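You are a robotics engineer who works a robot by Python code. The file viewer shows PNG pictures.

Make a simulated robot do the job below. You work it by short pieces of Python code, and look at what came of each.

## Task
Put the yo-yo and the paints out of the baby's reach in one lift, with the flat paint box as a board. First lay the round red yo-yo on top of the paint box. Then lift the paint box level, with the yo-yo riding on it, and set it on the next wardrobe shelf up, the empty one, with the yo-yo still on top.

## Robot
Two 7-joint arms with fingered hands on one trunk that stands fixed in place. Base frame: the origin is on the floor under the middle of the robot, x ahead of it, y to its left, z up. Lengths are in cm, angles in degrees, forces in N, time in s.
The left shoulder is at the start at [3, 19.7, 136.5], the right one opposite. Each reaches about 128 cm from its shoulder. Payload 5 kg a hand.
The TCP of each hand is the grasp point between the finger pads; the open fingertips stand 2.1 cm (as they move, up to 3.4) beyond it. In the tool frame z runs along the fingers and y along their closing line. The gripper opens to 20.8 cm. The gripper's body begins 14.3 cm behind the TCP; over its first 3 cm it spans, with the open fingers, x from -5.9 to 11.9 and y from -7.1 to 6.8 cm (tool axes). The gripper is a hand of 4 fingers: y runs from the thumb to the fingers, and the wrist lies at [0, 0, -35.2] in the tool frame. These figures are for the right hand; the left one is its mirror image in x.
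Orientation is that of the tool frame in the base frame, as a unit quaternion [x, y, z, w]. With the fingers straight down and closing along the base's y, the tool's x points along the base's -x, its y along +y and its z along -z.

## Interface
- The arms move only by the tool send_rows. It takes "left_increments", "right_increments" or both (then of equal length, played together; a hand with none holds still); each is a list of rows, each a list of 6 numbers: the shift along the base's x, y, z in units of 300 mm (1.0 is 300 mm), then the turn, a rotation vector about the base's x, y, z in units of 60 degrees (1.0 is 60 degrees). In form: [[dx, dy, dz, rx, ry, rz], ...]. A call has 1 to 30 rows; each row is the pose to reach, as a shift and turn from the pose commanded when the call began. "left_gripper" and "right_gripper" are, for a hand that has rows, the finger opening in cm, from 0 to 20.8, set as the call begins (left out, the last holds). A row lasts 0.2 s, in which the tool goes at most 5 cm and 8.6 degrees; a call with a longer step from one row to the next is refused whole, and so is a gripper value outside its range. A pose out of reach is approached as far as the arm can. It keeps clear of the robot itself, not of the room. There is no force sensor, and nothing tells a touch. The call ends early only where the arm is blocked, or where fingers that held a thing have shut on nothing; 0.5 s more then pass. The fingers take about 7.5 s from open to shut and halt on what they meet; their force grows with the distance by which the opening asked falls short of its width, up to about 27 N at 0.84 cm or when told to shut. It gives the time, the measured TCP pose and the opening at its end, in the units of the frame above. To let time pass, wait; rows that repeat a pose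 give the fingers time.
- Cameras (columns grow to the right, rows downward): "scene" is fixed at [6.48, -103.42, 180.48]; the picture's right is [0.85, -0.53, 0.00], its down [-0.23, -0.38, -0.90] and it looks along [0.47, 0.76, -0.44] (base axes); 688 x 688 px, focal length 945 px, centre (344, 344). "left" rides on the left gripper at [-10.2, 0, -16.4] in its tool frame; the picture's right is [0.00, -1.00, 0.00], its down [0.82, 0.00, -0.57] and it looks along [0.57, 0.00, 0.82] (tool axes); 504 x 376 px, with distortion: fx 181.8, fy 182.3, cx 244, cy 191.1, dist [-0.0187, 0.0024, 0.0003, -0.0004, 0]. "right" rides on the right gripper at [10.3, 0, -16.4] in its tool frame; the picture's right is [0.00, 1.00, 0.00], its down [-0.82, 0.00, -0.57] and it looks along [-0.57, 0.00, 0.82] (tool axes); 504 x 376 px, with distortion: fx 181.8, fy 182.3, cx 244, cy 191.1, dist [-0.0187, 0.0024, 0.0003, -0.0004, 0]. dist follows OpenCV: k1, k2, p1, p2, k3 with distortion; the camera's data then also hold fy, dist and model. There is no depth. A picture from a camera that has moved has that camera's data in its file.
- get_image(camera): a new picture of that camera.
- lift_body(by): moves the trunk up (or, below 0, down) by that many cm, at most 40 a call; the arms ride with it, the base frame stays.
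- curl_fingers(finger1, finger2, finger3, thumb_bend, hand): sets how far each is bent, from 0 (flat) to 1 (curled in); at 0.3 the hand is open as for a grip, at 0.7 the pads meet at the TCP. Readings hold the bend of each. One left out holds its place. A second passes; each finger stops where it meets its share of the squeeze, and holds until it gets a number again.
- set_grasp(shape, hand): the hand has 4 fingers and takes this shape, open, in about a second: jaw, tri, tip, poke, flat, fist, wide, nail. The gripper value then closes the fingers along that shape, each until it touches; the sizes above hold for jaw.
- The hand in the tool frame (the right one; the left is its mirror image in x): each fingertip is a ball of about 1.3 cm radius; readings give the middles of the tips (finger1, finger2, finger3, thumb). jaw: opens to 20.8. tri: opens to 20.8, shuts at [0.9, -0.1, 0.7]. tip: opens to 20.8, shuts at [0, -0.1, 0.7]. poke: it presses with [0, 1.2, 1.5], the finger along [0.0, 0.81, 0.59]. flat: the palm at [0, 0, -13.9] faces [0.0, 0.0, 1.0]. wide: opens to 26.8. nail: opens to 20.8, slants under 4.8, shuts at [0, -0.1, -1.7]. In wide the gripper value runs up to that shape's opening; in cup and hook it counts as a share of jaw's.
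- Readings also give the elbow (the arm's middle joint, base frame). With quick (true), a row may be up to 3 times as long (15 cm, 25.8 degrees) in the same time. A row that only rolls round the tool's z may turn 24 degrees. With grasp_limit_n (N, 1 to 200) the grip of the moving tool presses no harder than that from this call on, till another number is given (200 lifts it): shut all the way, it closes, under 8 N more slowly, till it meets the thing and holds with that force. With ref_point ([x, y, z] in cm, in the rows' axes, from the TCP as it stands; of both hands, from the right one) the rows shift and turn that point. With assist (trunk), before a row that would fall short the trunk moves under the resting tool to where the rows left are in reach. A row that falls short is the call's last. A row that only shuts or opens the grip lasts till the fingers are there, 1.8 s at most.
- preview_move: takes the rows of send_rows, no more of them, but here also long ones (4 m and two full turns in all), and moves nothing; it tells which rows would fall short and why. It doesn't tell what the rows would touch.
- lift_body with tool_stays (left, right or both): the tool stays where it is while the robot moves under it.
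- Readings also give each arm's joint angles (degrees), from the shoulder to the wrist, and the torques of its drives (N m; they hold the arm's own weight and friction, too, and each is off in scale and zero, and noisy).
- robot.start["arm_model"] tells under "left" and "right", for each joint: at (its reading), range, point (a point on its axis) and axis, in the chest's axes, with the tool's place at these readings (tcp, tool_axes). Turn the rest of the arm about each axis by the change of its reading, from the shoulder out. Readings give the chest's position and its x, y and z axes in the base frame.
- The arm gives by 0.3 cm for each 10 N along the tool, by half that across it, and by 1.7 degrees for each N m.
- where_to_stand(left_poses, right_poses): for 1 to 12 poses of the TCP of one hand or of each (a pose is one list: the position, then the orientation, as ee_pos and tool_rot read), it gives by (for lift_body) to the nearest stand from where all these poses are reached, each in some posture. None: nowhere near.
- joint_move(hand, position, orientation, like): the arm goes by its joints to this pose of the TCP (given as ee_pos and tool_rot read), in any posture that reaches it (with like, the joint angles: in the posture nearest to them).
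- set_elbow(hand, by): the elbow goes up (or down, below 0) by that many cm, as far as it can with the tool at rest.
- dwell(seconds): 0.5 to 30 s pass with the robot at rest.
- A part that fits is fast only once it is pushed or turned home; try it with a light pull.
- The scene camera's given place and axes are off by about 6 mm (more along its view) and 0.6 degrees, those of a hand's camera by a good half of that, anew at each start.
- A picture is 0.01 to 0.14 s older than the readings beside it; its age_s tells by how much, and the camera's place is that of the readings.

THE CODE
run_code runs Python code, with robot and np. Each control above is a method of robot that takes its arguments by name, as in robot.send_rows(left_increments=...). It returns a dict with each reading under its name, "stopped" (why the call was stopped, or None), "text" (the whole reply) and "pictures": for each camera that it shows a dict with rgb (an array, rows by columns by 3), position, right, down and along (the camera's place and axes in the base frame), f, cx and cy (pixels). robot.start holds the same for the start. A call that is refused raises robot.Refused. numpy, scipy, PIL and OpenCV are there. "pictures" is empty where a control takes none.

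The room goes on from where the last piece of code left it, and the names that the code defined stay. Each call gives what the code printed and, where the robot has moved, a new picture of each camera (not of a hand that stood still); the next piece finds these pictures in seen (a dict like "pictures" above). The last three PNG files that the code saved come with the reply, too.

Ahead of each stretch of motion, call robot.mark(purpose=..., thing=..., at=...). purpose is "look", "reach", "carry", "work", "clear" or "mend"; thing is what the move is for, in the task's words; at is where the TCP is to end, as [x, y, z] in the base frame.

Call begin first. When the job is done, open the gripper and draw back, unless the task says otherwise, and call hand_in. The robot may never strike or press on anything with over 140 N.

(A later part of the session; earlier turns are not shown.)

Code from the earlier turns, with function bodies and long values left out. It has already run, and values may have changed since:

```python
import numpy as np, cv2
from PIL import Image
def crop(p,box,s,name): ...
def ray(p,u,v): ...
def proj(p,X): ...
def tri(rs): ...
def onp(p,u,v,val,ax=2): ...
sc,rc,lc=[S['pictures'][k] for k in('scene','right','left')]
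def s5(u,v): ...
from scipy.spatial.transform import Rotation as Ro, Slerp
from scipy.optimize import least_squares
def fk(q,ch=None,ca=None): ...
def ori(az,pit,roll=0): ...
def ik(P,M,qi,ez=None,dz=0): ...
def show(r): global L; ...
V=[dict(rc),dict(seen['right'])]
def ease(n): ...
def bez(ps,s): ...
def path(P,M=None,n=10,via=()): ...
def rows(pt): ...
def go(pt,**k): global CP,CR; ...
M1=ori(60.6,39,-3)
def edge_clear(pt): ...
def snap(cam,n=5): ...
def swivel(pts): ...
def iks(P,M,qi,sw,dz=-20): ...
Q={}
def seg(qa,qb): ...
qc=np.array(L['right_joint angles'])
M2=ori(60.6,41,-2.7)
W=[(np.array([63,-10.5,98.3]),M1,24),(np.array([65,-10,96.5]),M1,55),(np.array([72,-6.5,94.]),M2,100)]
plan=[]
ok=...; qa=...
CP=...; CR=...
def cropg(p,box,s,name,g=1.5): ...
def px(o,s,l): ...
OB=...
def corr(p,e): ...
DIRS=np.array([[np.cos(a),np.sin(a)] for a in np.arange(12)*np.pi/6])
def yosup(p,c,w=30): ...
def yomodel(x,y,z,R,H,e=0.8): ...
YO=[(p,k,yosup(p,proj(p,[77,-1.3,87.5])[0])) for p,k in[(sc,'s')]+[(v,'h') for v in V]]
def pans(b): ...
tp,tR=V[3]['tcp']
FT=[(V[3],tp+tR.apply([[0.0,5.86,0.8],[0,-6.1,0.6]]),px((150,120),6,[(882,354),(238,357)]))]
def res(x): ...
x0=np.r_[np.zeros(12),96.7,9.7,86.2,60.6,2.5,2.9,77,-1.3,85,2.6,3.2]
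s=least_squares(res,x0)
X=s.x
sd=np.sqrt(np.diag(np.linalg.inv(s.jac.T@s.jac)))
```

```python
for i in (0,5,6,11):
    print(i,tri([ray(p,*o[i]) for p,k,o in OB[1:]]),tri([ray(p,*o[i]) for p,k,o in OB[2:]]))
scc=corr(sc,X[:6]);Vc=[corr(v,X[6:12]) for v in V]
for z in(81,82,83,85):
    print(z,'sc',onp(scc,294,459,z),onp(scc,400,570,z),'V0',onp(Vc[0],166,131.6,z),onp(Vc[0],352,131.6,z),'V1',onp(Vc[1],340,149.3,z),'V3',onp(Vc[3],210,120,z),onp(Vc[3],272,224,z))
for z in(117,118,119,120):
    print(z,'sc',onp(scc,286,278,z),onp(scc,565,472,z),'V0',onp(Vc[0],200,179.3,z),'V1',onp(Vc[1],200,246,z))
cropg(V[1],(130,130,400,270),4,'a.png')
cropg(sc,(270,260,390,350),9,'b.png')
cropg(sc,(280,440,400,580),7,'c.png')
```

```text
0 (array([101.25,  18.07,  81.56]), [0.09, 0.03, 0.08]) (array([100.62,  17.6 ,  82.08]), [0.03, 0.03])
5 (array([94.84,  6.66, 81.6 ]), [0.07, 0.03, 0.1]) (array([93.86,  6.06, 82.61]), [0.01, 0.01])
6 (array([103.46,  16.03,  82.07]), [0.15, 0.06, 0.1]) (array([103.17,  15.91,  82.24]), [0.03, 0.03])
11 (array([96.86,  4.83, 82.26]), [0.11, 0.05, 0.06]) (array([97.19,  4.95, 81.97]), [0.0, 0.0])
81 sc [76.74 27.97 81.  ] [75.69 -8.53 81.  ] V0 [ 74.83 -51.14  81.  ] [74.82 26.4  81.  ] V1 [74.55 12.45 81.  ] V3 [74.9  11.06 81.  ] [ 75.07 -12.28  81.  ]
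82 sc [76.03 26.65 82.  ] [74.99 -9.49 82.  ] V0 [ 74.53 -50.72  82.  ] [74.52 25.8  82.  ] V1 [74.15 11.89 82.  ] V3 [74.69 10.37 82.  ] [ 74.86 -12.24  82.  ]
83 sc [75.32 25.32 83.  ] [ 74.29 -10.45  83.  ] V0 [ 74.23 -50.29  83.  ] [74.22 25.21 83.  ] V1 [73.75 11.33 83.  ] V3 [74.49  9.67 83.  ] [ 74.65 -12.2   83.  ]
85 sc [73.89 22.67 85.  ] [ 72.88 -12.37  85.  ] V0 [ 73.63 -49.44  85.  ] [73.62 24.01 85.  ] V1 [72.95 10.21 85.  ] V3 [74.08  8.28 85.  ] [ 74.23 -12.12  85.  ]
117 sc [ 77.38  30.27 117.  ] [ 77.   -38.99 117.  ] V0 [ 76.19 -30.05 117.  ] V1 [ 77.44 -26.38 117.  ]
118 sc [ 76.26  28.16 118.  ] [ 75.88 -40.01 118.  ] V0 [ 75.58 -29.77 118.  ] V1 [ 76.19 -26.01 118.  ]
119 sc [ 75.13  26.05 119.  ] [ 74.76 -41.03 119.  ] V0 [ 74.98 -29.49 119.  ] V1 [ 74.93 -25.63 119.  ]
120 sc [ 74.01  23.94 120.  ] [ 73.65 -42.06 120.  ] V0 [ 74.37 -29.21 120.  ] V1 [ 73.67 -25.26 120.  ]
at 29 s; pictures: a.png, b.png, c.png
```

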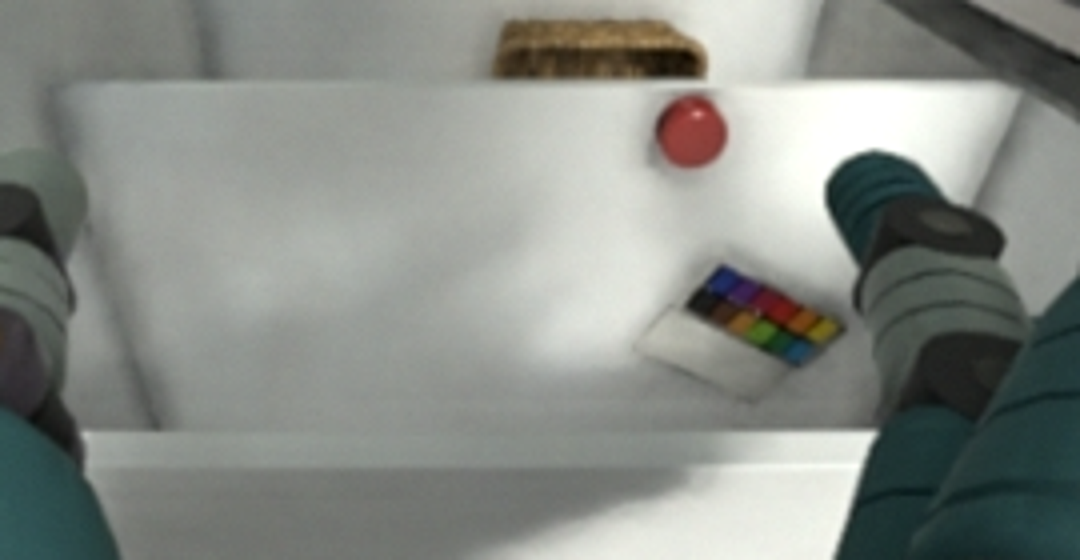

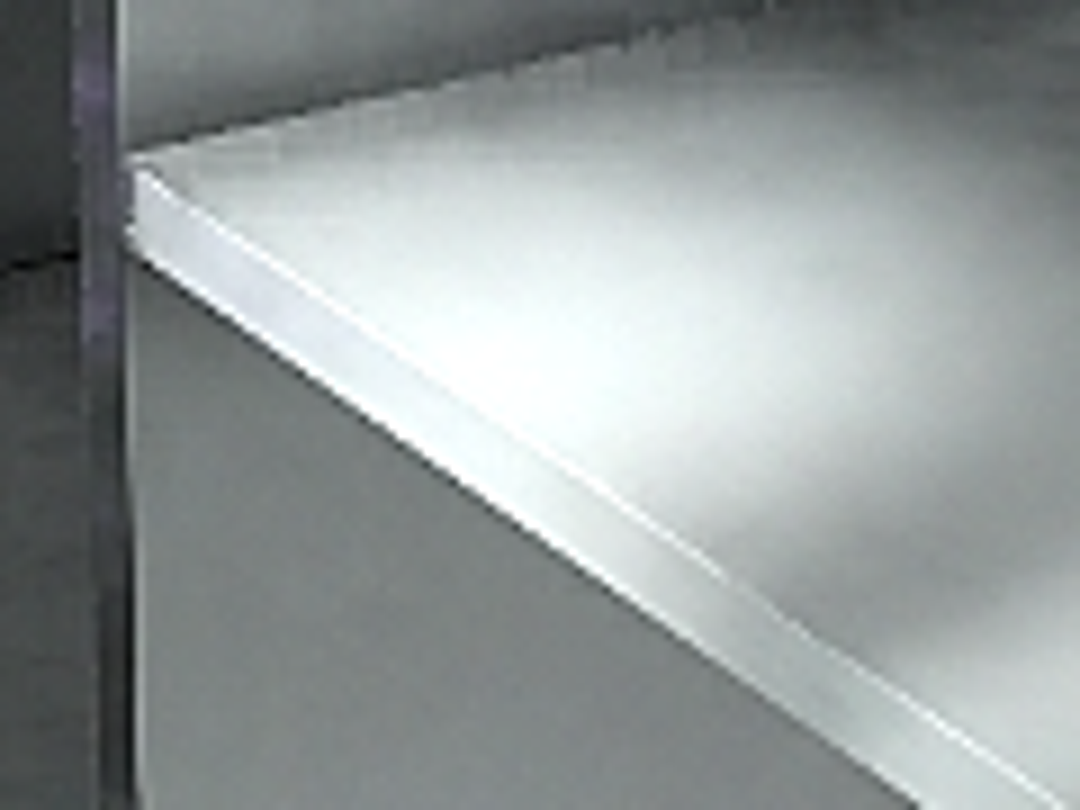

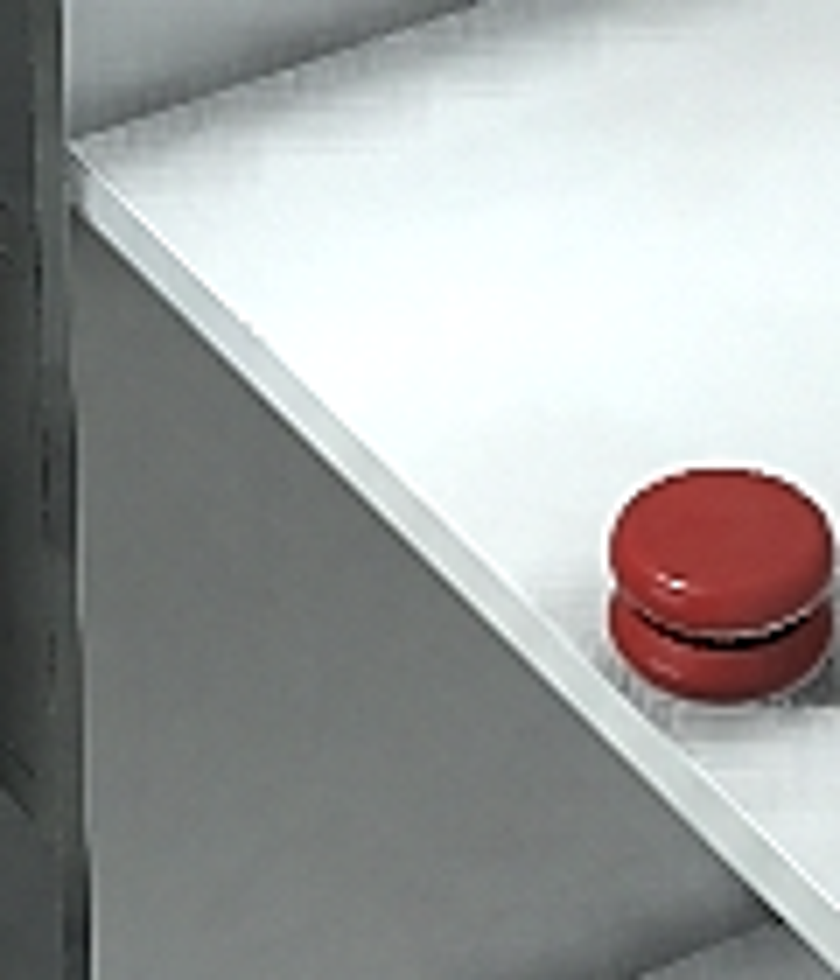

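```python
M3=ori(60.7,43,-2.4)
def tcp_for(P,M): return np.array(P,float)-M@np.array([0,0,0.7])
T=tcp_for([77.95,0.05,86.3],M3)
robot.mark(purpose='reach',thing='yo-yo',at=[float(v) for v in tcp_for([77.95,0.05,83.85],M3)])
r=go(path(T,M3,n=8,via=[T+[-1,-1.3,3.5]]))
V.append(snap('right'));V[-1]['tcp']=(np.array(L['right_ee_pos']),Ro.from_quat(L['right_tool_rot']))
cropg(V[-1],(280,20,390,130),9,'a.png')
cropg(V[-1],(150,120,350,230),6,'b.png')
```

```text
stopped None
time 31.4
left_ee_pos [51.2, 20.69, 125.57]
right_ee_pos [77.73, -0.25, 86.83]
right_tool_rot [0.786, 0.471, 0.354, -0.187]
right_opening 9.06
right_shape tip
right_bend [0.0, 0.53, 0.0, 0.53]
right_fingertips [[3.68, 16.41, -2.04], [0.08, 5.86, 0.76], [-3.72, 16.33, -2.0], [0.0, -6.13, 0.6]]
right_joint angles [53.7, 80.9, 77.4, 107.7, -91.9, 44.4, 79.7]
right_joint torques [-13.41, -42.88, 30.36, 4.09, -0.43, -4.33, -0.95]
right_elbow [34.46, -55.71, 110.57]
right joints allow a turn about the tool's z of [90.0, -250.0]
trunk travel left (down, up) [-1.7, 47.3]
chest position [0.48, -0.06, 116.35]
cmd [77.68 -0.39 86.78] rot err [0.21 0.04 0.18]
at 31 s; pictures: scene, right, a.png, b.png
```

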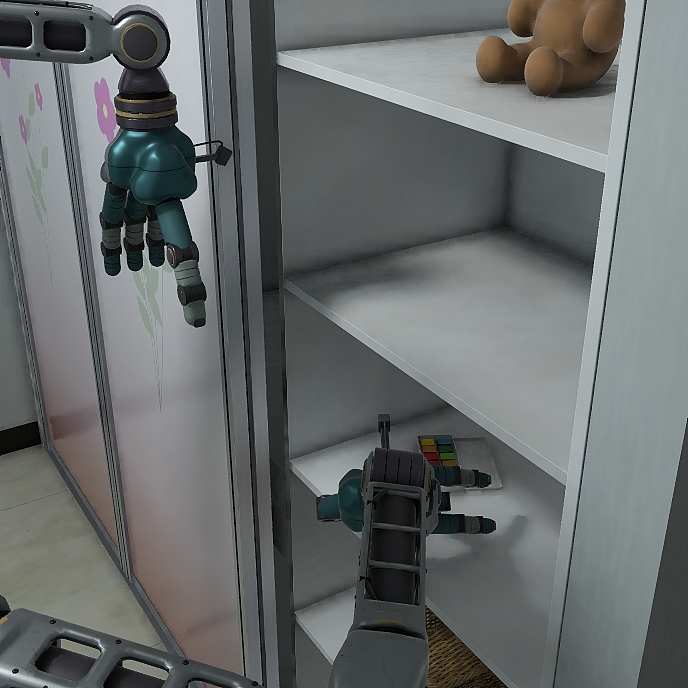

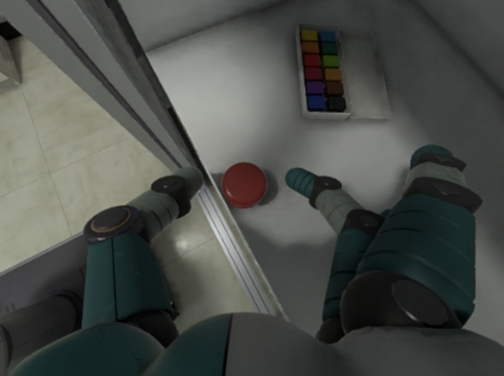

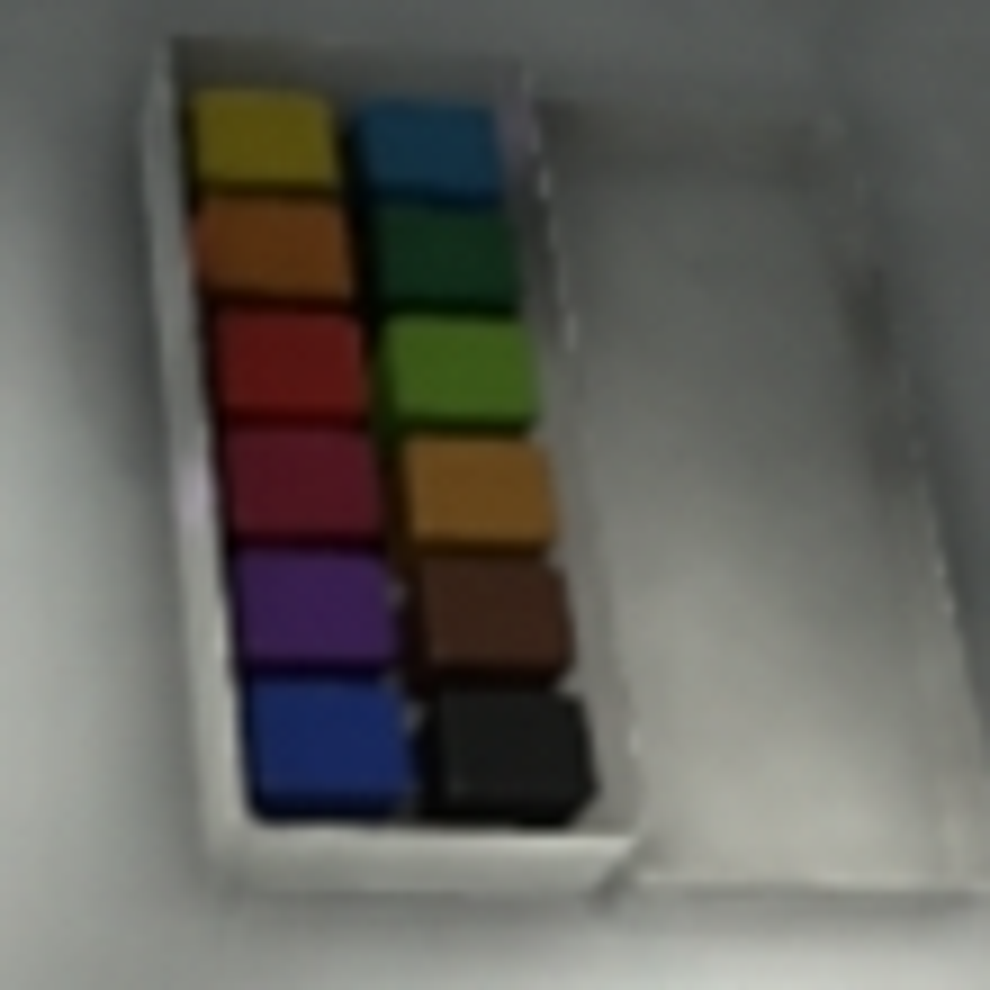

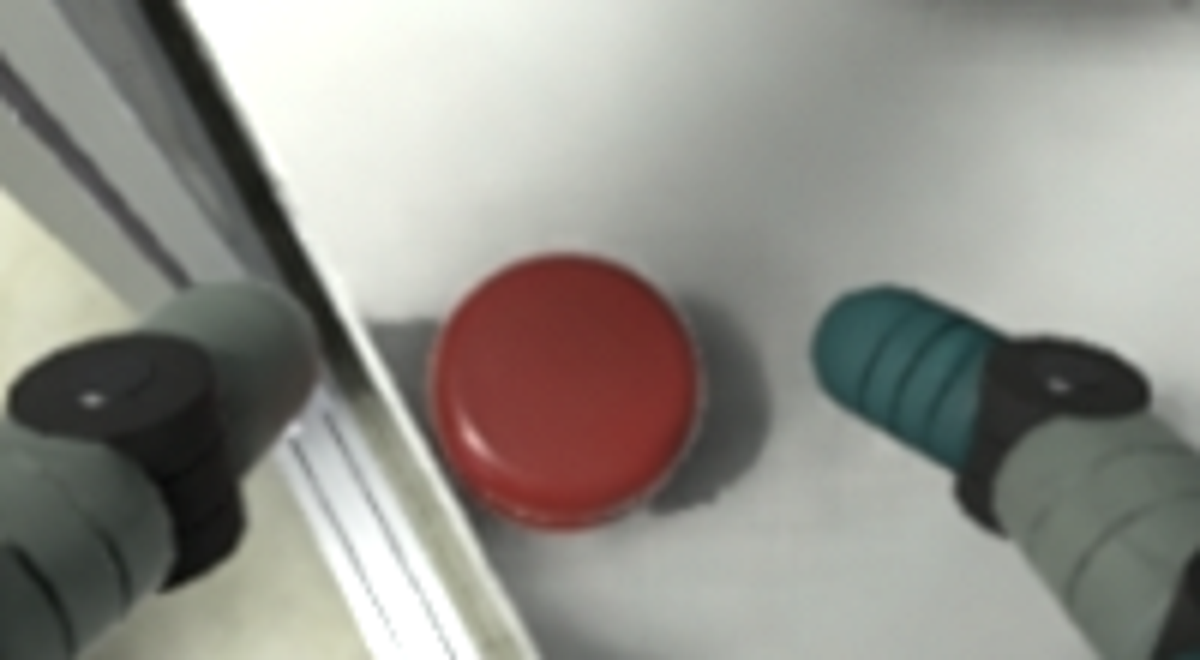

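```python
OB.append((V[4],'h',px((280,20),9,[(264,137),(277,248),(290,364),(303,483),(317,608),(332,742),(428,148),(443,255),(460,369),(477,488),(494,612),(513,745)])))
YO.append((V[4],'h',yosup(V[4],(244,185),36)))
EX=[]
def cam(x,p):
    if p is sc:return corr(p,x[:6])
    i=[k for k,v in enumerate(V) if v is p][0]
    return corr(p,x[6:12]+x[23+6*i:29+6*i])
def res(x):
    r=[x[:6]/[.5,.5,.8,.5,.5,.5],x[6:12]/.3,x[23:]/np.tile([.07]*3+[.12]*3,len(V))]
    for p,k,o in OB:r.append((proj(cam(x,p),pans(x[12:18]))-o).ravel()/.5)
    for p,k,o in YO:r.append(((proj(cam(x,p),yomodel(*x[18:23]))@DIRS.T).max(0)-o)/.5)
    for p,X_,o in FT:r.append((proj(corr(p,x[6:12]),X_)-o).ravel()/.6)
    return np.concatenate(r)
def fit():
    global X
    x0=np.zeros(23+6*len(V));x0[:23]=X[:23]
    s=least_squares(res,x0);X=s.x;sd=np.sqrt(np.diag(np.linalg.inv(s.jac.T@s.jac)))
    print(X[:6],X[6:12],'\nbox',X[12:18],sd[12:18],'\nyo',X[18:23],sd[18:23],np.sqrt(np.mean(s.fun**2)),s.fun[-4:])
fit()
print('pinch mid',V[4]['tcp'][0]+V[4]['tcp'][1].apply([0,0,.7]))
```

```text
[-0.11  0.17 -0.75 -0.47  0.   -0.  ] [-0.19 -0.06 -0.34  0.03  0.14 -0.17] 
box [97.83 10.81 83.3  60.92  2.51  3.05] [0.23 0.19 0.26 0.27 0.02 0.03] 
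yo [77.81  0.02 82.34  2.64  3.46] [0.09 0.08 0.19 0.02 0.1 ] 0.4929312337347047 [-0.09 -0.35 -0.68  0.24]
pinch mid [78.    0.19 86.35]
at 31 s; pictures: none, as the robot has not moved
```

```python
T=tcp_for([77.8,-0.04,84.1],M3)
r=go(path(T,M3,n=5),right_gripper=7.0)
r=go([(CP,CR)],right_gripper=0,grasp_limit_n=12)
G=snap('right');G['tcp']=(np.array(L['right_ee_pos']),Ro.from_quat(L['right_tool_rot']))
cropg(G,(280,5,410,125),8,'a.png')
cropg(G,(150,120,350,230),6,'b.png')
```

```text
stopped None
time 32.7
left_ee_pos [51.21, 20.69, 125.56]
right_ee_pos [77.67, -0.38, 84.65]
right_tool_rot [0.787, 0.47, 0.354, -0.186]
right_opening 7.01
right_shape tip
right_bend [0.0, 0.57, 0.0, 0.56]
right_fingertips [[3.68, 16.44, -1.87], [-0.05, 4.67, 0.74], [-3.65, 16.43, -1.88], [-0.04, -4.93, 0.47]]
right_joint angles [54.1, 81.8, 75.7, 107.6, -93.2, 42.8, 79.4]
right_joint torques [-13.66, -41.83, 30.55, 4.47, -0.54, -4.23, -0.98]
right_elbow [34.07, -55.49, 109.4]
right joints allow a turn about the tool's z of [90.0, -250.0]
trunk travel left (down, up) [-1.7, 47.3]
chest position [0.48, -0.06, 116.35]
cmd [77.53 -0.48 84.58] rot err [ 0.14  0.05 -0.  ]
stopped None
time 34.6
left_ee_pos [51.2, 20.68, 125.57]
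right_ee_pos [77.59, -0.49, 84.62]
right_tool_rot [0.786, 0.472, 0.356, -0.184]
right_opening 4.49
right_shape tip
right_bend [0.13, 0.63, 0.11, 0.61]
right_fingertips [[3.67, 14.41, -0.36], [-0.03, 3.15, 0.83], [-3.74, 14.71, -0.65], [-0.01, -3.79, 0.52]]
right_joint angles [54.1, 81.6, 75.6, 107.7, -93.5, 42.8, 79.6]
right_joint torques [-13.6, -41.17, 28.32, 5.06, 0.23, -3.78, -0.72]
right_elbow [34.13, -55.65, 109.93]
right joints allow a turn about the tool's z of [90.0, -250.0]
trunk travel left (down, up) [-1.7, 47.3]
chest position [0.47, -0.07, 116.35]
cmd [77.53 -0.48 84.58] rot err [ 0.   -0.32  0.11]
at 35 s; pictures: scene, right, a.png, b.png
```

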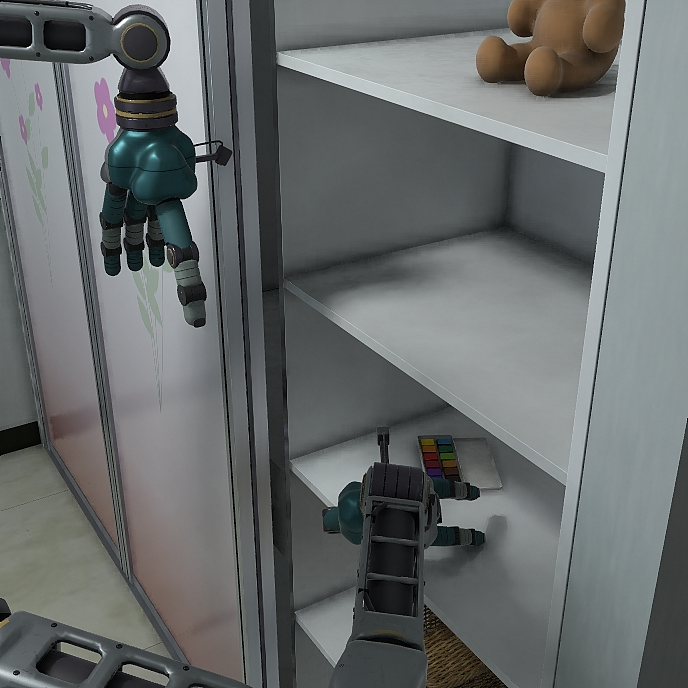

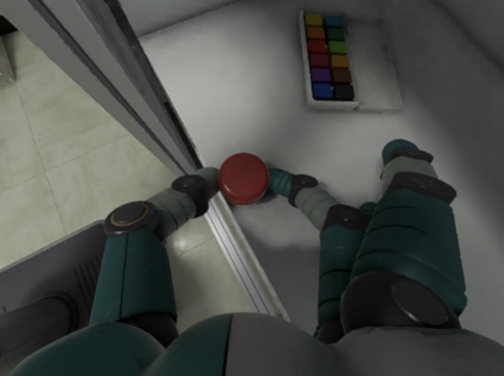

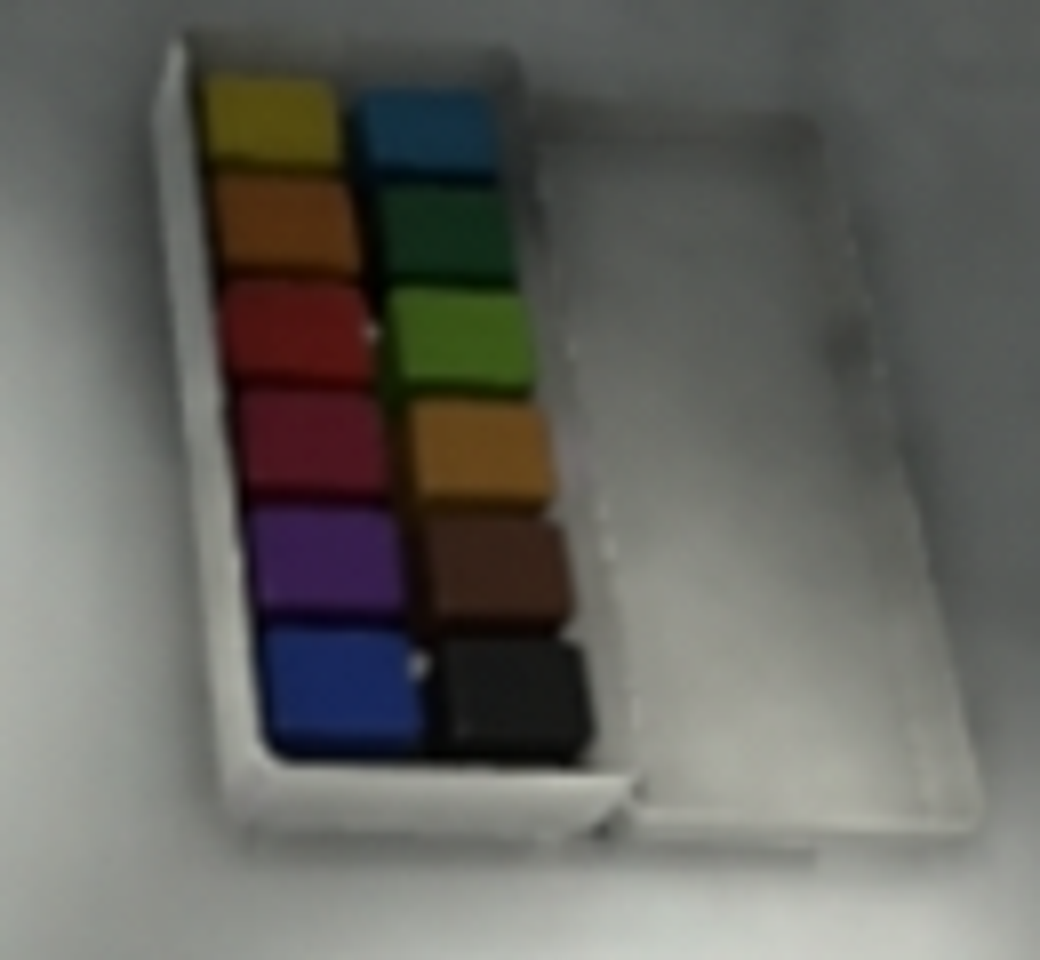

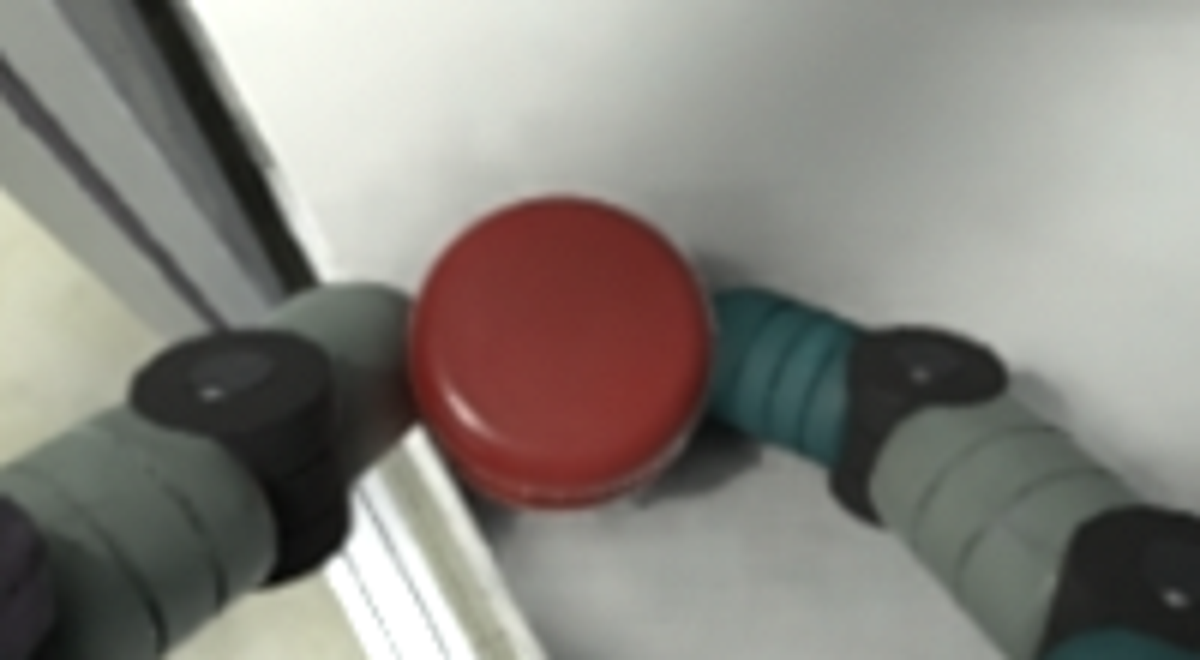

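```python
def tips(r=None):
    r=r or L;return np.array(r['right_ee_pos'])+Ro.from_quat(r['right_tool_rot']).apply(r['right_fingertips'])
print(tips())
V.append(G)
OB.append((G,'h',px((280,5),8,[(272,120),(285,221),(298,327),(312,440),(327,558),(343,684),(428,131),(443,230),(460,335),(478,447),(496,565),(515,690)])))
fit()
Gc=cam(X,G);o=yosup(G,(243,178),38)
s=least_squares(lambda y:(proj(Gc,yomodel(*y,*X[21:23]))@DIRS.T).max(0)-o,X[18:21]);print('yo now',s.x,s.fun)
yo_t=G['tcp'][1].inv().apply(s.x-G['tcp'][0]);print(yo_t)
def g8(u,v):return 280+u/8-.5,5+v/8-.5
def s10(u,v):return 405+u/10-.5,425+v/10-.5
scc=cam(X,sc)
def boxc(P):
    az=np.radians(X[15]);u=np.array([np.cos(az),np.sin(az),0]);w=np.array([u[1],-u[0],0]);d=P-X[12:15];return np.array([d@u,d@w,P[2]])
for n,a,b in(('NLt',(258,765),(228,595)),('NRt',(640,777),(590,590)),('FLt',(178,30),(122,103)),('FRt',(515,48),(450,101)),('NLb',(225,828),(238,662)),('lidNR',(982,822),(978,616)),('lidFR',(820,118),(808,127))):
    P,e=tri([ray(Gc,*g8(*a)),ray(scc,*s10(*b))]);print(n,boxc(P),e)
    for z in(82,82.5,83.7):print('   ',z,boxc(onp(Gc,*g8(*a),z)),boxc(onp(scc,*s10(*b),z)))
```

```text
[[ 91.12  -5.5   88.23]
 [ 80.65  -1.52  84.18]
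 [ 89.04 -10.35  83.01]
 [ 74.48   1.68  84.08]]
[-0.12  0.18 -0.76 -0.45 -0.   -0.02] [-0.2  -0.05 -0.34  0.05  0.15 -0.16] 
box [97.83 10.84 83.33 60.92  2.51  3.05] [0.22 0.17 0.24 0.26 0.02 0.03] 
yo [77.82  0.04 82.35  2.64  3.46] [0.09 0.08 0.19 0.02 0.1 ] 0.4794129556586298 [-0.11 -0.43 -0.72  0.2 ]
yo now [77.65  0.09 82.67] [ 0.06  0.1   0.66 -0.2  -0.59 -0.03  0.1   0.31  0.09  0.   -0.25 -0.24]
[-1.06 -0.33  1.71]
NLt [-8.42 -3.39 83.91] [0.03, 0.03]
    82 [-6.88 -2.48 82.  ] [-5.7  -2.94 82.  ]
    82.5 [-7.29 -2.73 82.5 ] [-6.4  -3.05 82.5 ]
    83.7 [-8.28 -3.32 83.7 ] [-8.1  -3.32 83.7 ]
NRt [-8.32  3.08 83.78] [0.02, 0.02]
    82 [-6.83  4.56 82.  ] [-5.84  3.57 82.  ]
    82.5 [-7.24  4.15 82.5 ] [-6.55  3.43 82.5 ]
    83.7 [-8.23  3.17 83.7 ] [-8.24  3.08 83.7 ]
FLt [ 7.91 -3.33 83.73] [0.09, 0.09]
    82 [10.56 -2.51 82.  ] [10.81 -2.94 82.  ]
    82.5 [ 9.74 -2.75 82.5 ] [10.02 -3.05 82.5 ]
    83.7 [ 7.79 -3.34 83.7 ] [ 8.12 -3.31 83.7 ]
FRt [ 7.07  2.83 84.21] [0.01, 0.01]
    82 [10.66  4.64 82.  ] [10.59  3.46 82.  ]
    82.5 [ 9.85  4.23 82.5 ] [ 9.8   3.32 82.5 ]
    83.7 [ 7.89  3.24 83.7 ] [ 7.9   2.98 83.7 ]
NLb [-8.33 -3.21 82.33] [0.13, 0.13]
    82 [-8.17 -3.19 82.  ] [-7.74 -3.02 82.  ]
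    82.5 [-8.56 -3.42 82.5 ] [-8.43 -3.13 82.5 ]
    83.7 [-9.47 -3.97 83.7 ] [-10.1   -3.39  83.7 ]
lidNR [-8.1  10.08 82.8 ] [0.01, 0.01]
    82 [-7.47 10.96 82.  ] [-6.96 10.37 82.  ]
    82.5 [-7.87 10.4  82.5 ] [-7.66 10.19 82.5 ]
    83.7 [-8.83  9.07 83.7 ] [-9.34  9.77 83.7 ]
lidFR [ 7.72  9.91 83.01] [0.01, 0.01]
    82 [ 9.29 11.02 82.  ] [ 9.33 10.27 82.  ]
    82.5 [ 8.5  10.47 82.5 ] [ 8.54 10.09 82.5 ]
    83.7 [ 6.62  9.13 83.7 ] [ 6.67  9.67 83.7 ]
at 35 s; pictures: none, as the robot has not moved
```

```python
def bax():
    az=np.radians(X[15]);u=np.array([np.cos(az),np.sin(az),0]);return u,np.array([u[1],-u[0],0])
u,w=bax();BC=X[12:15]-0.2*u-0.1*w
T=np.r_[BC[:2],86.75]-M3@np.array([0,-0.3,0.7]);print(T)
robot.mark(purpose='carry',thing='yo-yo',at=[float(T[0]),float(T[1]),85.5])
pt=path(T,M3,n=18,via=[CP+[0,0,3.5],CP+[1,0.5,3.5],T+[-5,-2.5,0]])
print(np.array([p for p,_ in pt]))
t=robot.preview_move(right_increments=rows(pt))['text'];print(t)
if 'every row' in t:
    r=go(pt)
    H=snap('right');H['tcp']=(np.array(L['right_ee_pos']),Ro.from_quat(L['right_tool_rot']));H['tips']=tips()
    cropg(H,(180,90,360,280),5.5,'a.png')
    cropg(snap('scene'),(330,330,560,540),5,'b.png')
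```

```text
[97.64 10.13 87.24]
[[77.54 -0.47 84.92]
 [77.57 -0.46 85.36]
 [77.65 -0.41 85.84]
 [77.86 -0.3  86.32]
 [78.26 -0.09 86.75]
 [78.92  0.26 87.1 ]
 [79.9   0.78 87.36]
 [81.25  1.5  87.52]
 [82.94  2.4  87.6 ]
 [84.93  3.46 87.6 ]
 [87.1   4.61 87.56]
 [89.33  5.8  87.49]
 [91.47  6.93 87.41]
 [93.39  7.94 87.34]
 [95.    8.78 87.29]
 [96.23  9.42 87.26]
 [97.1   9.86 87.24]
 [97.64 10.13 87.24]]
every row is in reach
right fingertips at the last pose, as now bent (base frame): [[111.2, 5.1, 90.8], [100.7, 9.1, 86.8], [109.1, 0.3, 85.6], [94.5, 12.3, 86.7]]
stopped stopped in row 13 (right hand): the held thing left the tool; the commanded pose is now the measured one
time 37.6
left_ee_pos [51.17, 20.72, 125.57]
right_ee_pos [89.52, 5.78, 87.52]
right_tool_rot [0.786, 0.472, 0.352, -0.188]
right_opening 2.1
right_shape tip
right_bend [0.0, 0.67, 0.0, 0.65]
right_fingertips [[3.7, 16.3, -1.81], [0.03, 2.05, 0.91], [-3.71, 16.3, -1.85], [0.03, -2.89, 0.6]]
right_joint angles [39.0, 85.3, 78.1, 86.5, -86.8, 47.2, 71.3]
right_joint torques [-17.98, -50.26, 30.52, 4.54, 0.11, -4.06, -1.06]
right_elbow [42.78, -45.72, 110.1]
right joints allow a turn about the tool's z of [100.0, -240.0]
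trunk travel left (down, up) [-1.7, 47.3]
chest position [0.39, -0.01, 116.3]
cmd [97.64 10.13 87.24] rot err [0.15 0.25 0.35]
at 38 s; pictures: scene, right, a.png, b.png
```

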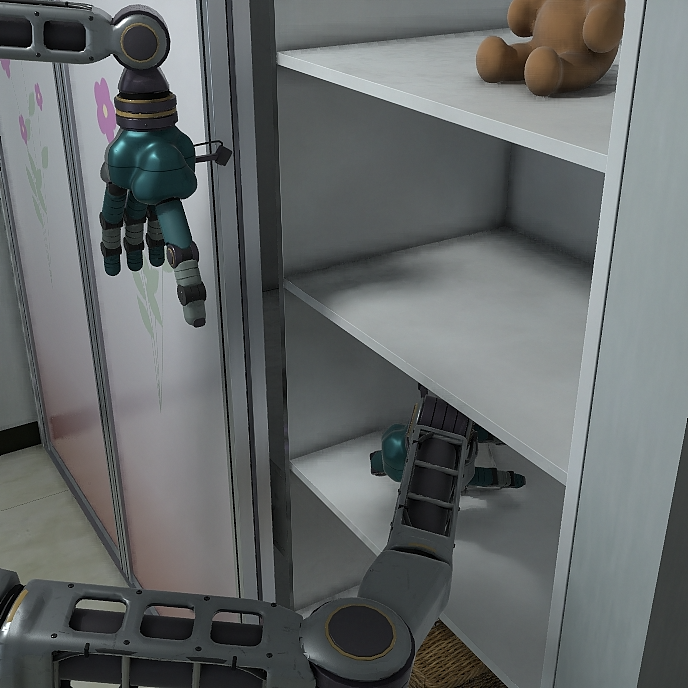

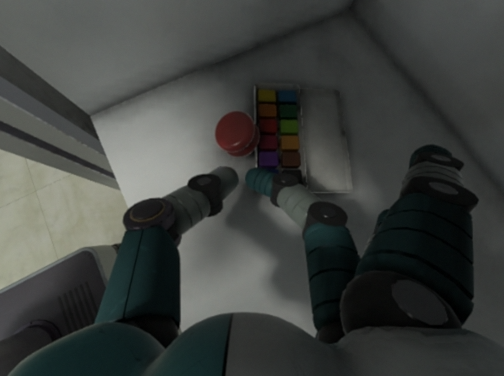

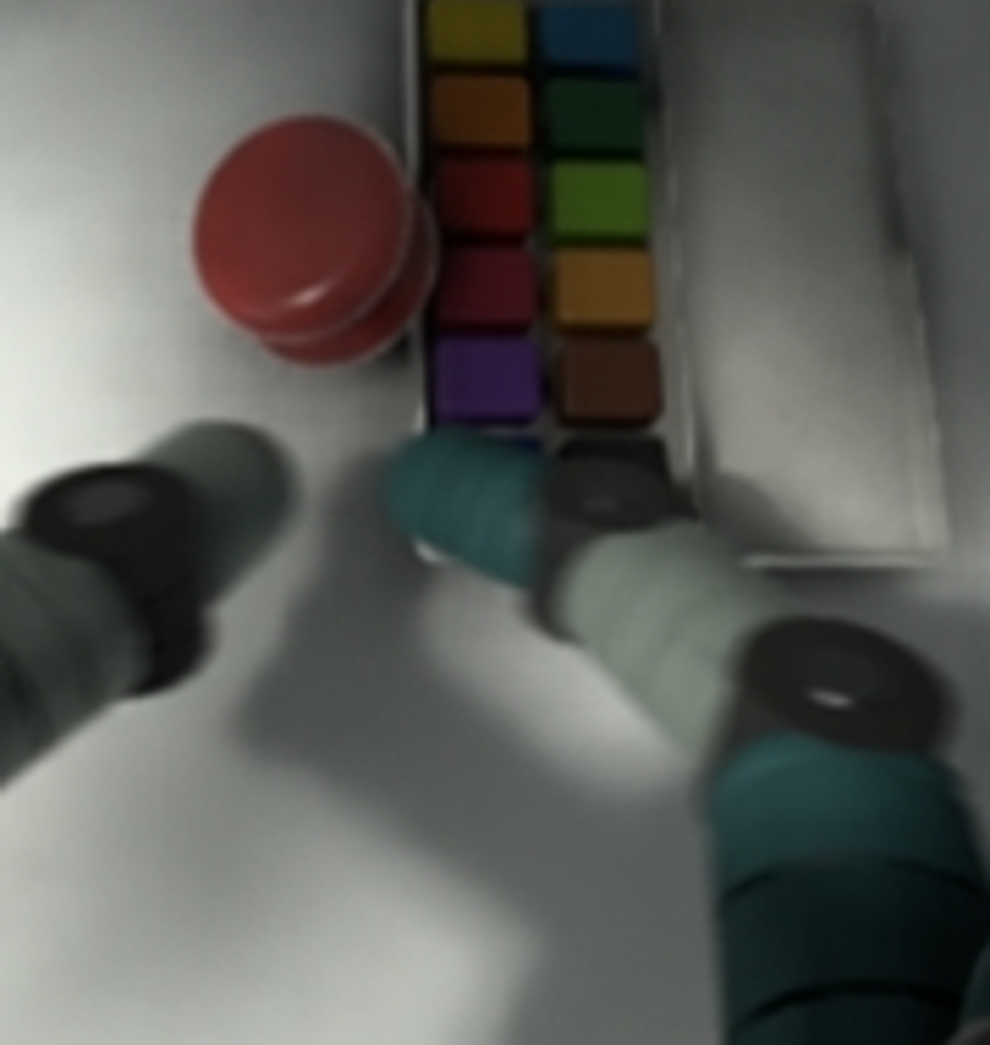

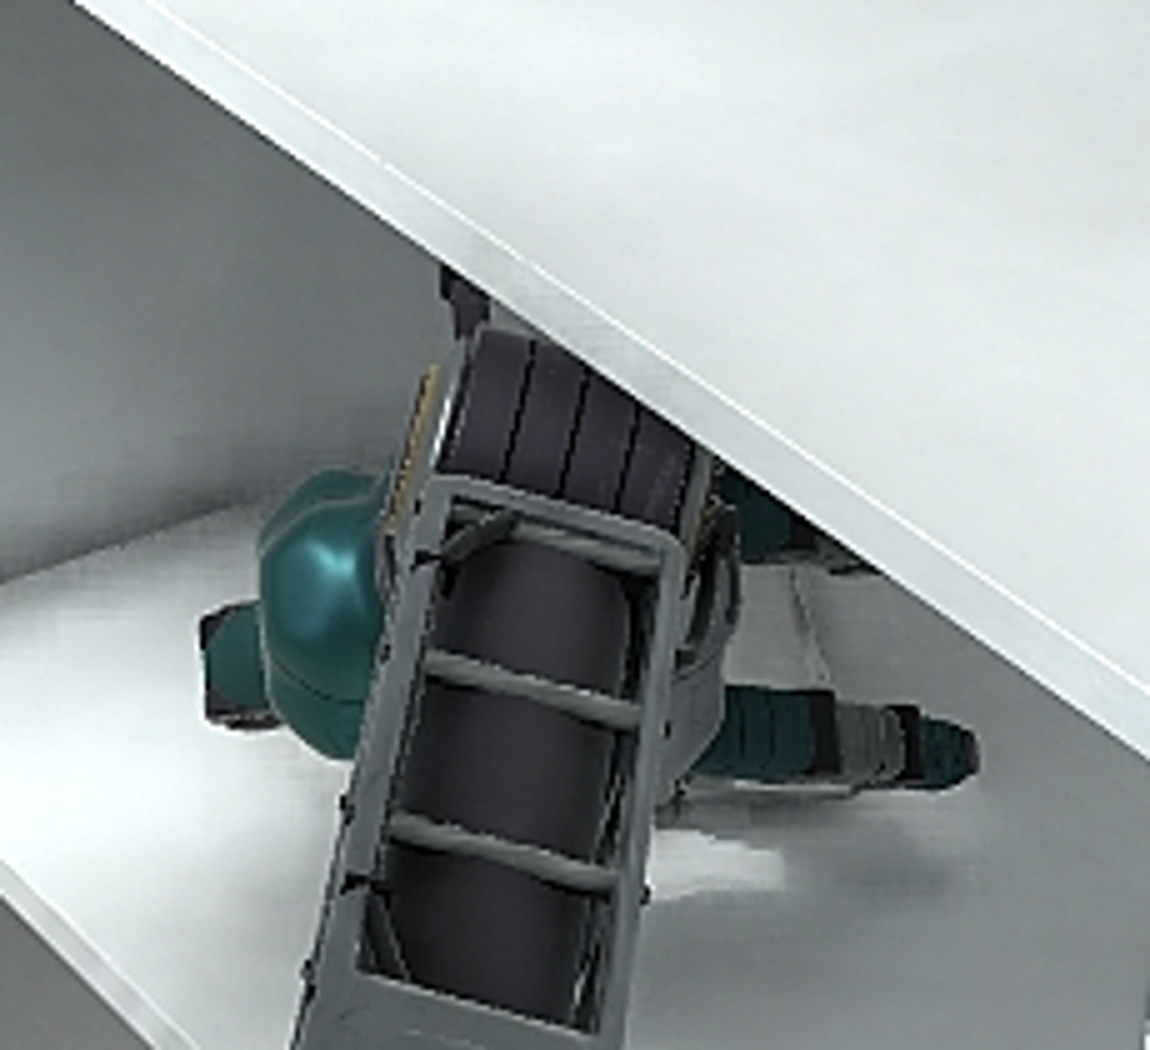

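```python
CP=np.array(L['right_ee_pos']);CR=Ro.from_quat(L['right_tool_rot'])
r=robot.get_image(camera='right');print(r['text'])
H=snap('right');H['tcp']=(CP.copy(),CR)
cropg(H,(200,70,360,200),7,'a.png',2.0)
cropg(H,(205,100,275,170),14,'b.png',2.0)
```

```text
taken
at 38 s; pictures: a.png, b.png
```

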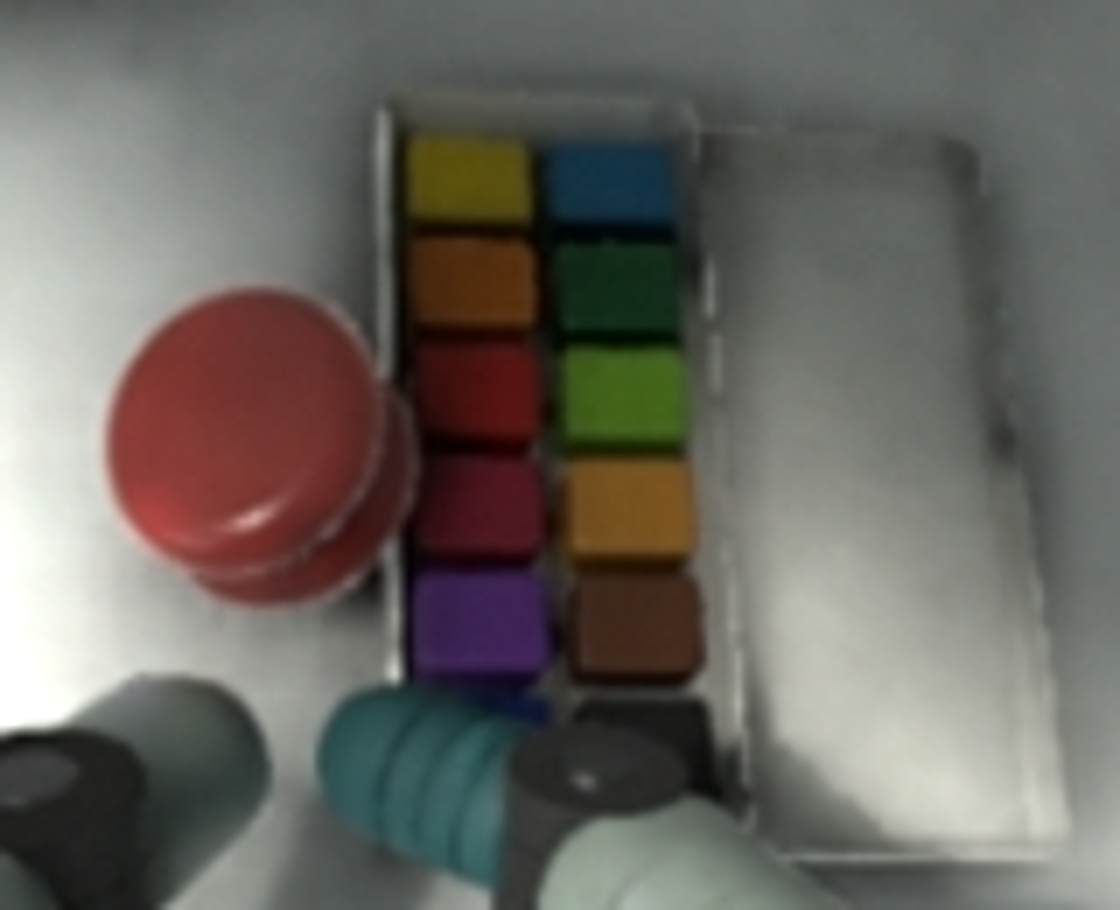

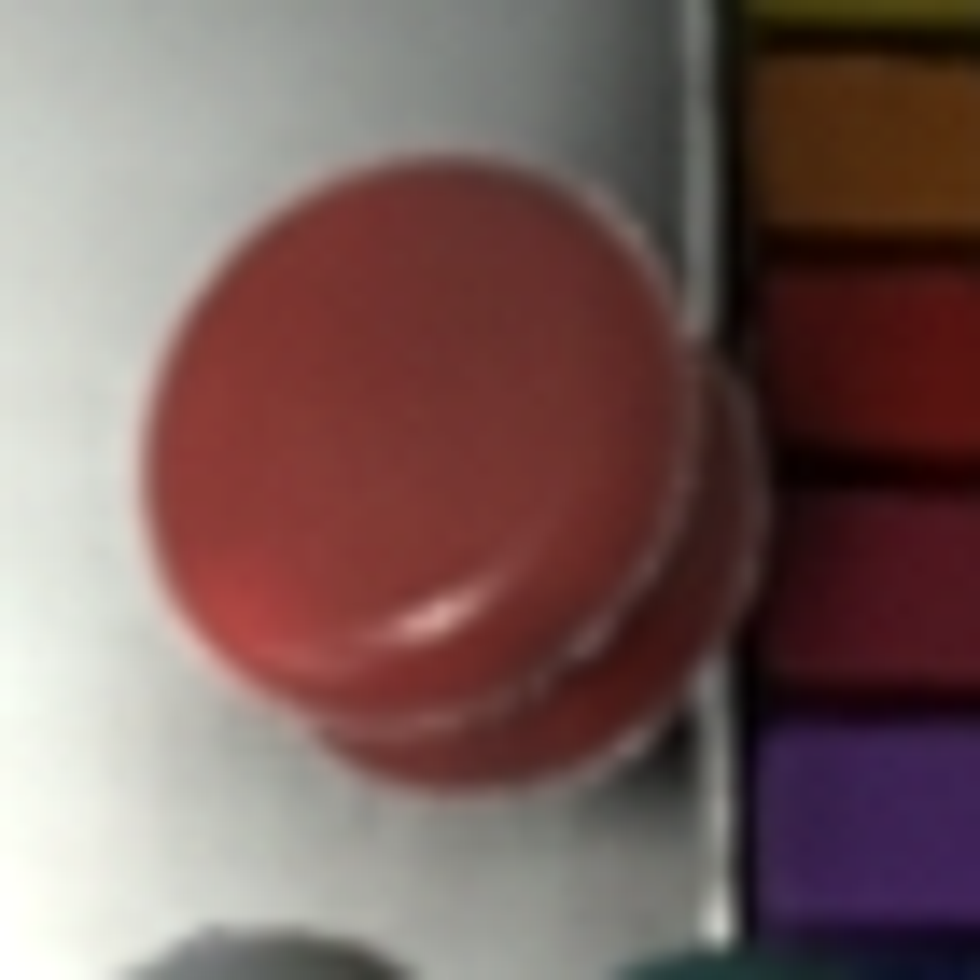

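```python
Hc=corr(H,X[6:12])
idx=[0,1,2,3,4,6,7,8,9,10]
oH=px((200,70),7,[(470,178),(472,282),(475,393),(478,506),(481,623),(610,185),(616,288),(623,394),(630,508),(637,628)])
print(proj(Hc,pans(X[12:18]))[idx]-oH)
s=least_squares(lambda b:(proj(Hc,pans(np.r_[b,X[16:18]]))[idx]-oH).ravel(),X[12:16]);print('box',s.x,np.abs(s.fun).max())
H2=dict(H);im=H['rgb'].copy();im[:,260:]=60;H2['rgb']=im
o=yosup(H2,(236,132),34);o[0]=205+765/14-.5
u,w=bax()
def yo_pose(y):
    P=yomodel(0,0,-X[22]/2,*X[21:23]);Rr=Ro.from_rotvec(y[3]*u+y[4]*w,degrees=True);return Rr.apply(P)+y[:3]
s=least_squares(lambda y:(proj(Hc,yo_pose(y))@DIRS.T).max(0)-o,[92,12,84.5,-20,0]);print('yo',s.x,s.fun,boxc(s.x[:3]),yo_pose(s.x)[:,2].min())
s=least_squares(lambda y:np.r_[(proj(Hc,yo_pose(y))@DIRS.T).max(0)-o,5*(yo_pose(y)[:,2].min()-82.3)],s.x);print('yo',s.x,s.fun,boxc(s.x[:3]));YP=s.x
im=np.array(Image.open('b.png'))
for p in proj(Hc,yo_pose(YP)):cv2.circle(im,tuple(int(v) for v in (p+.5-[205,100])*14),1,(0,255,0),-1)
Image.fromarray(im).save('b.png')
```

```text
[[ 0.52  0.52]
 [ 0.74  0.44]
 [ 0.83  0.01]
 [ 0.94  0.  ]
 [ 1.06  0.16]
 [ 0.67  0.16]
 [ 0.75  0.16]
 [ 0.71  0.38]
 [ 0.7   0.16]
 [ 0.72 -0.2 ]]
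box [97.67 10.86 83.47 60.73] 0.22746017129998108
yo [ 92.05  12.89  84.7  -23.58   9.81] [-1.26  0.24  0.27  0.17 -0.02 -0.08 -0.02 -0.16 -0.07  0.19  0.06  0.69] [-1.02 -6.05 84.7 ] 82.26891062553968
yo [ 92.05  12.88  84.71 -23.17  10.04] [-1.25  0.27  0.3   0.18 -0.01 -0.08 -0.01 -0.13 -0.05  0.2   0.09  0.69
 -0.04] [-1.03 -6.05 84.71]
at 38 s; pictures: b.png
```

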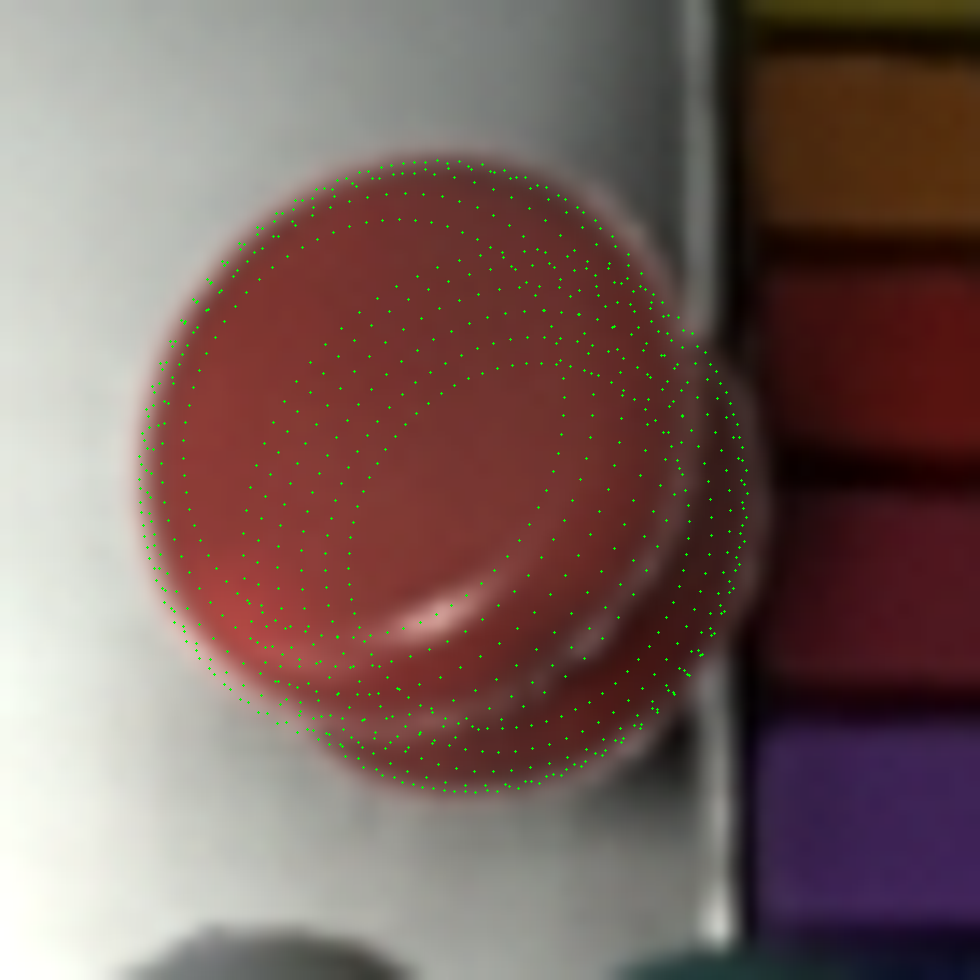

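```python
M4=ori(60.8,43,-19)
yc=YP[:3]+[0,0,-.35]
def tcp2(P,M): return np.array(P,float)-M@np.array([0,-0.3,0.68])
mid=yc-0.12*w+0.1*u;mid[2]=84.69
TG=tcp2(mid,M4);T=TG+[0,0,0.55]
robot.mark(purpose='mend',thing='yo-yo',at=[float(v) for v in TG])
pt=path(T,M4,n=20,via=[CP-1.0*w,T-6.5*u+[0,0,.8],T-4*u+[0,0,.3]])
print(np.array([boxc(p+R.apply([0,-.3,.68])) for p,R in pt]))
t=robot.preview_move(right_increments=rows(pt))['text'];print(t)
if 'every row' in t:
    r=go(pt,right_gripper=7.2)
    print(tips())
    H=snap('right');H['tcp']=(np.array(L['right_ee_pos']),Ro.from_quat(L['right_tool_rot']))
    cropg(H,(160,110,340,250),6,'a.png',1.8)
```

```text
[[-7.97 -5.17 87.04]
 [-7.96 -5.28 87.03]
 [-7.94 -5.41 86.99]
 [-7.89 -5.54 86.94]
 [-7.82 -5.67 86.86]
 [-7.7  -5.79 86.76]
 [-7.52 -5.89 86.64]
 [-7.28 -5.98 86.5 ]
 [-6.96 -6.06 86.34]
 [-6.57 -6.11 86.19]
 [-6.1  -6.15 86.03]
 [-5.55 -6.17 85.88]
 [-4.94 -6.18 85.75]
 [-4.3  -6.19 85.63]
 [-3.63 -6.19 85.52]
 [-2.96 -6.18 85.44]
 [-2.33 -6.18 85.36]
 [-1.76 -6.17 85.31]
 [-1.28 -6.17 85.27]
 [-0.93 -6.17 85.24]]
every row is in reach
right fingertips at the last pose, as now bent (base frame): [[104.7, 6.6, 94.9], [93.3, 12.5, 85.6], [103.8, 1.3, 89.8], [90.4, 13.8, 84.7]]
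stopped None
time 42.8
left_ee_pos [51.27, 20.63, 125.64]
right_ee_pos [91.75, 12.62, 85.92]
right_tool_rot [0.747, 0.514, 0.416, -0.072]
right_opening 7.09
right_shape tip
right_bend [0.0, 0.56, 0.0, 0.56]
right_fingertips [[3.69, 16.38, -1.92], [0.05, 4.91, 0.91], [-3.73, 16.37, -1.85], [-0.04, -5.12, 0.61]]
right_joint angles [32.6, 84.8, 70.7, 90.9, -113.0, 39.9, 87.8]
right_joint torques [-16.77, -47.62, 28.17, 2.35, -1.67, -3.13, -1.13]
right_elbow [45.48, -41.47, 111.19]
right joints allow a turn about the tool's z of [100.0, -350.0]
trunk travel left (down, up) [-1.7, 47.3]
chest position [0.39, 0.03, 116.02]
cmd [91.87 12.52 85.78] rot err [0.33 0.2  0.12]
[[104.72   6.65  94.96]
 [ 96.32  10.88  86.94]
 [103.81   1.44  89.76]
 [ 87.84  15.28  83.86]]
at 43 s; pictures: scene, right, a.png
```

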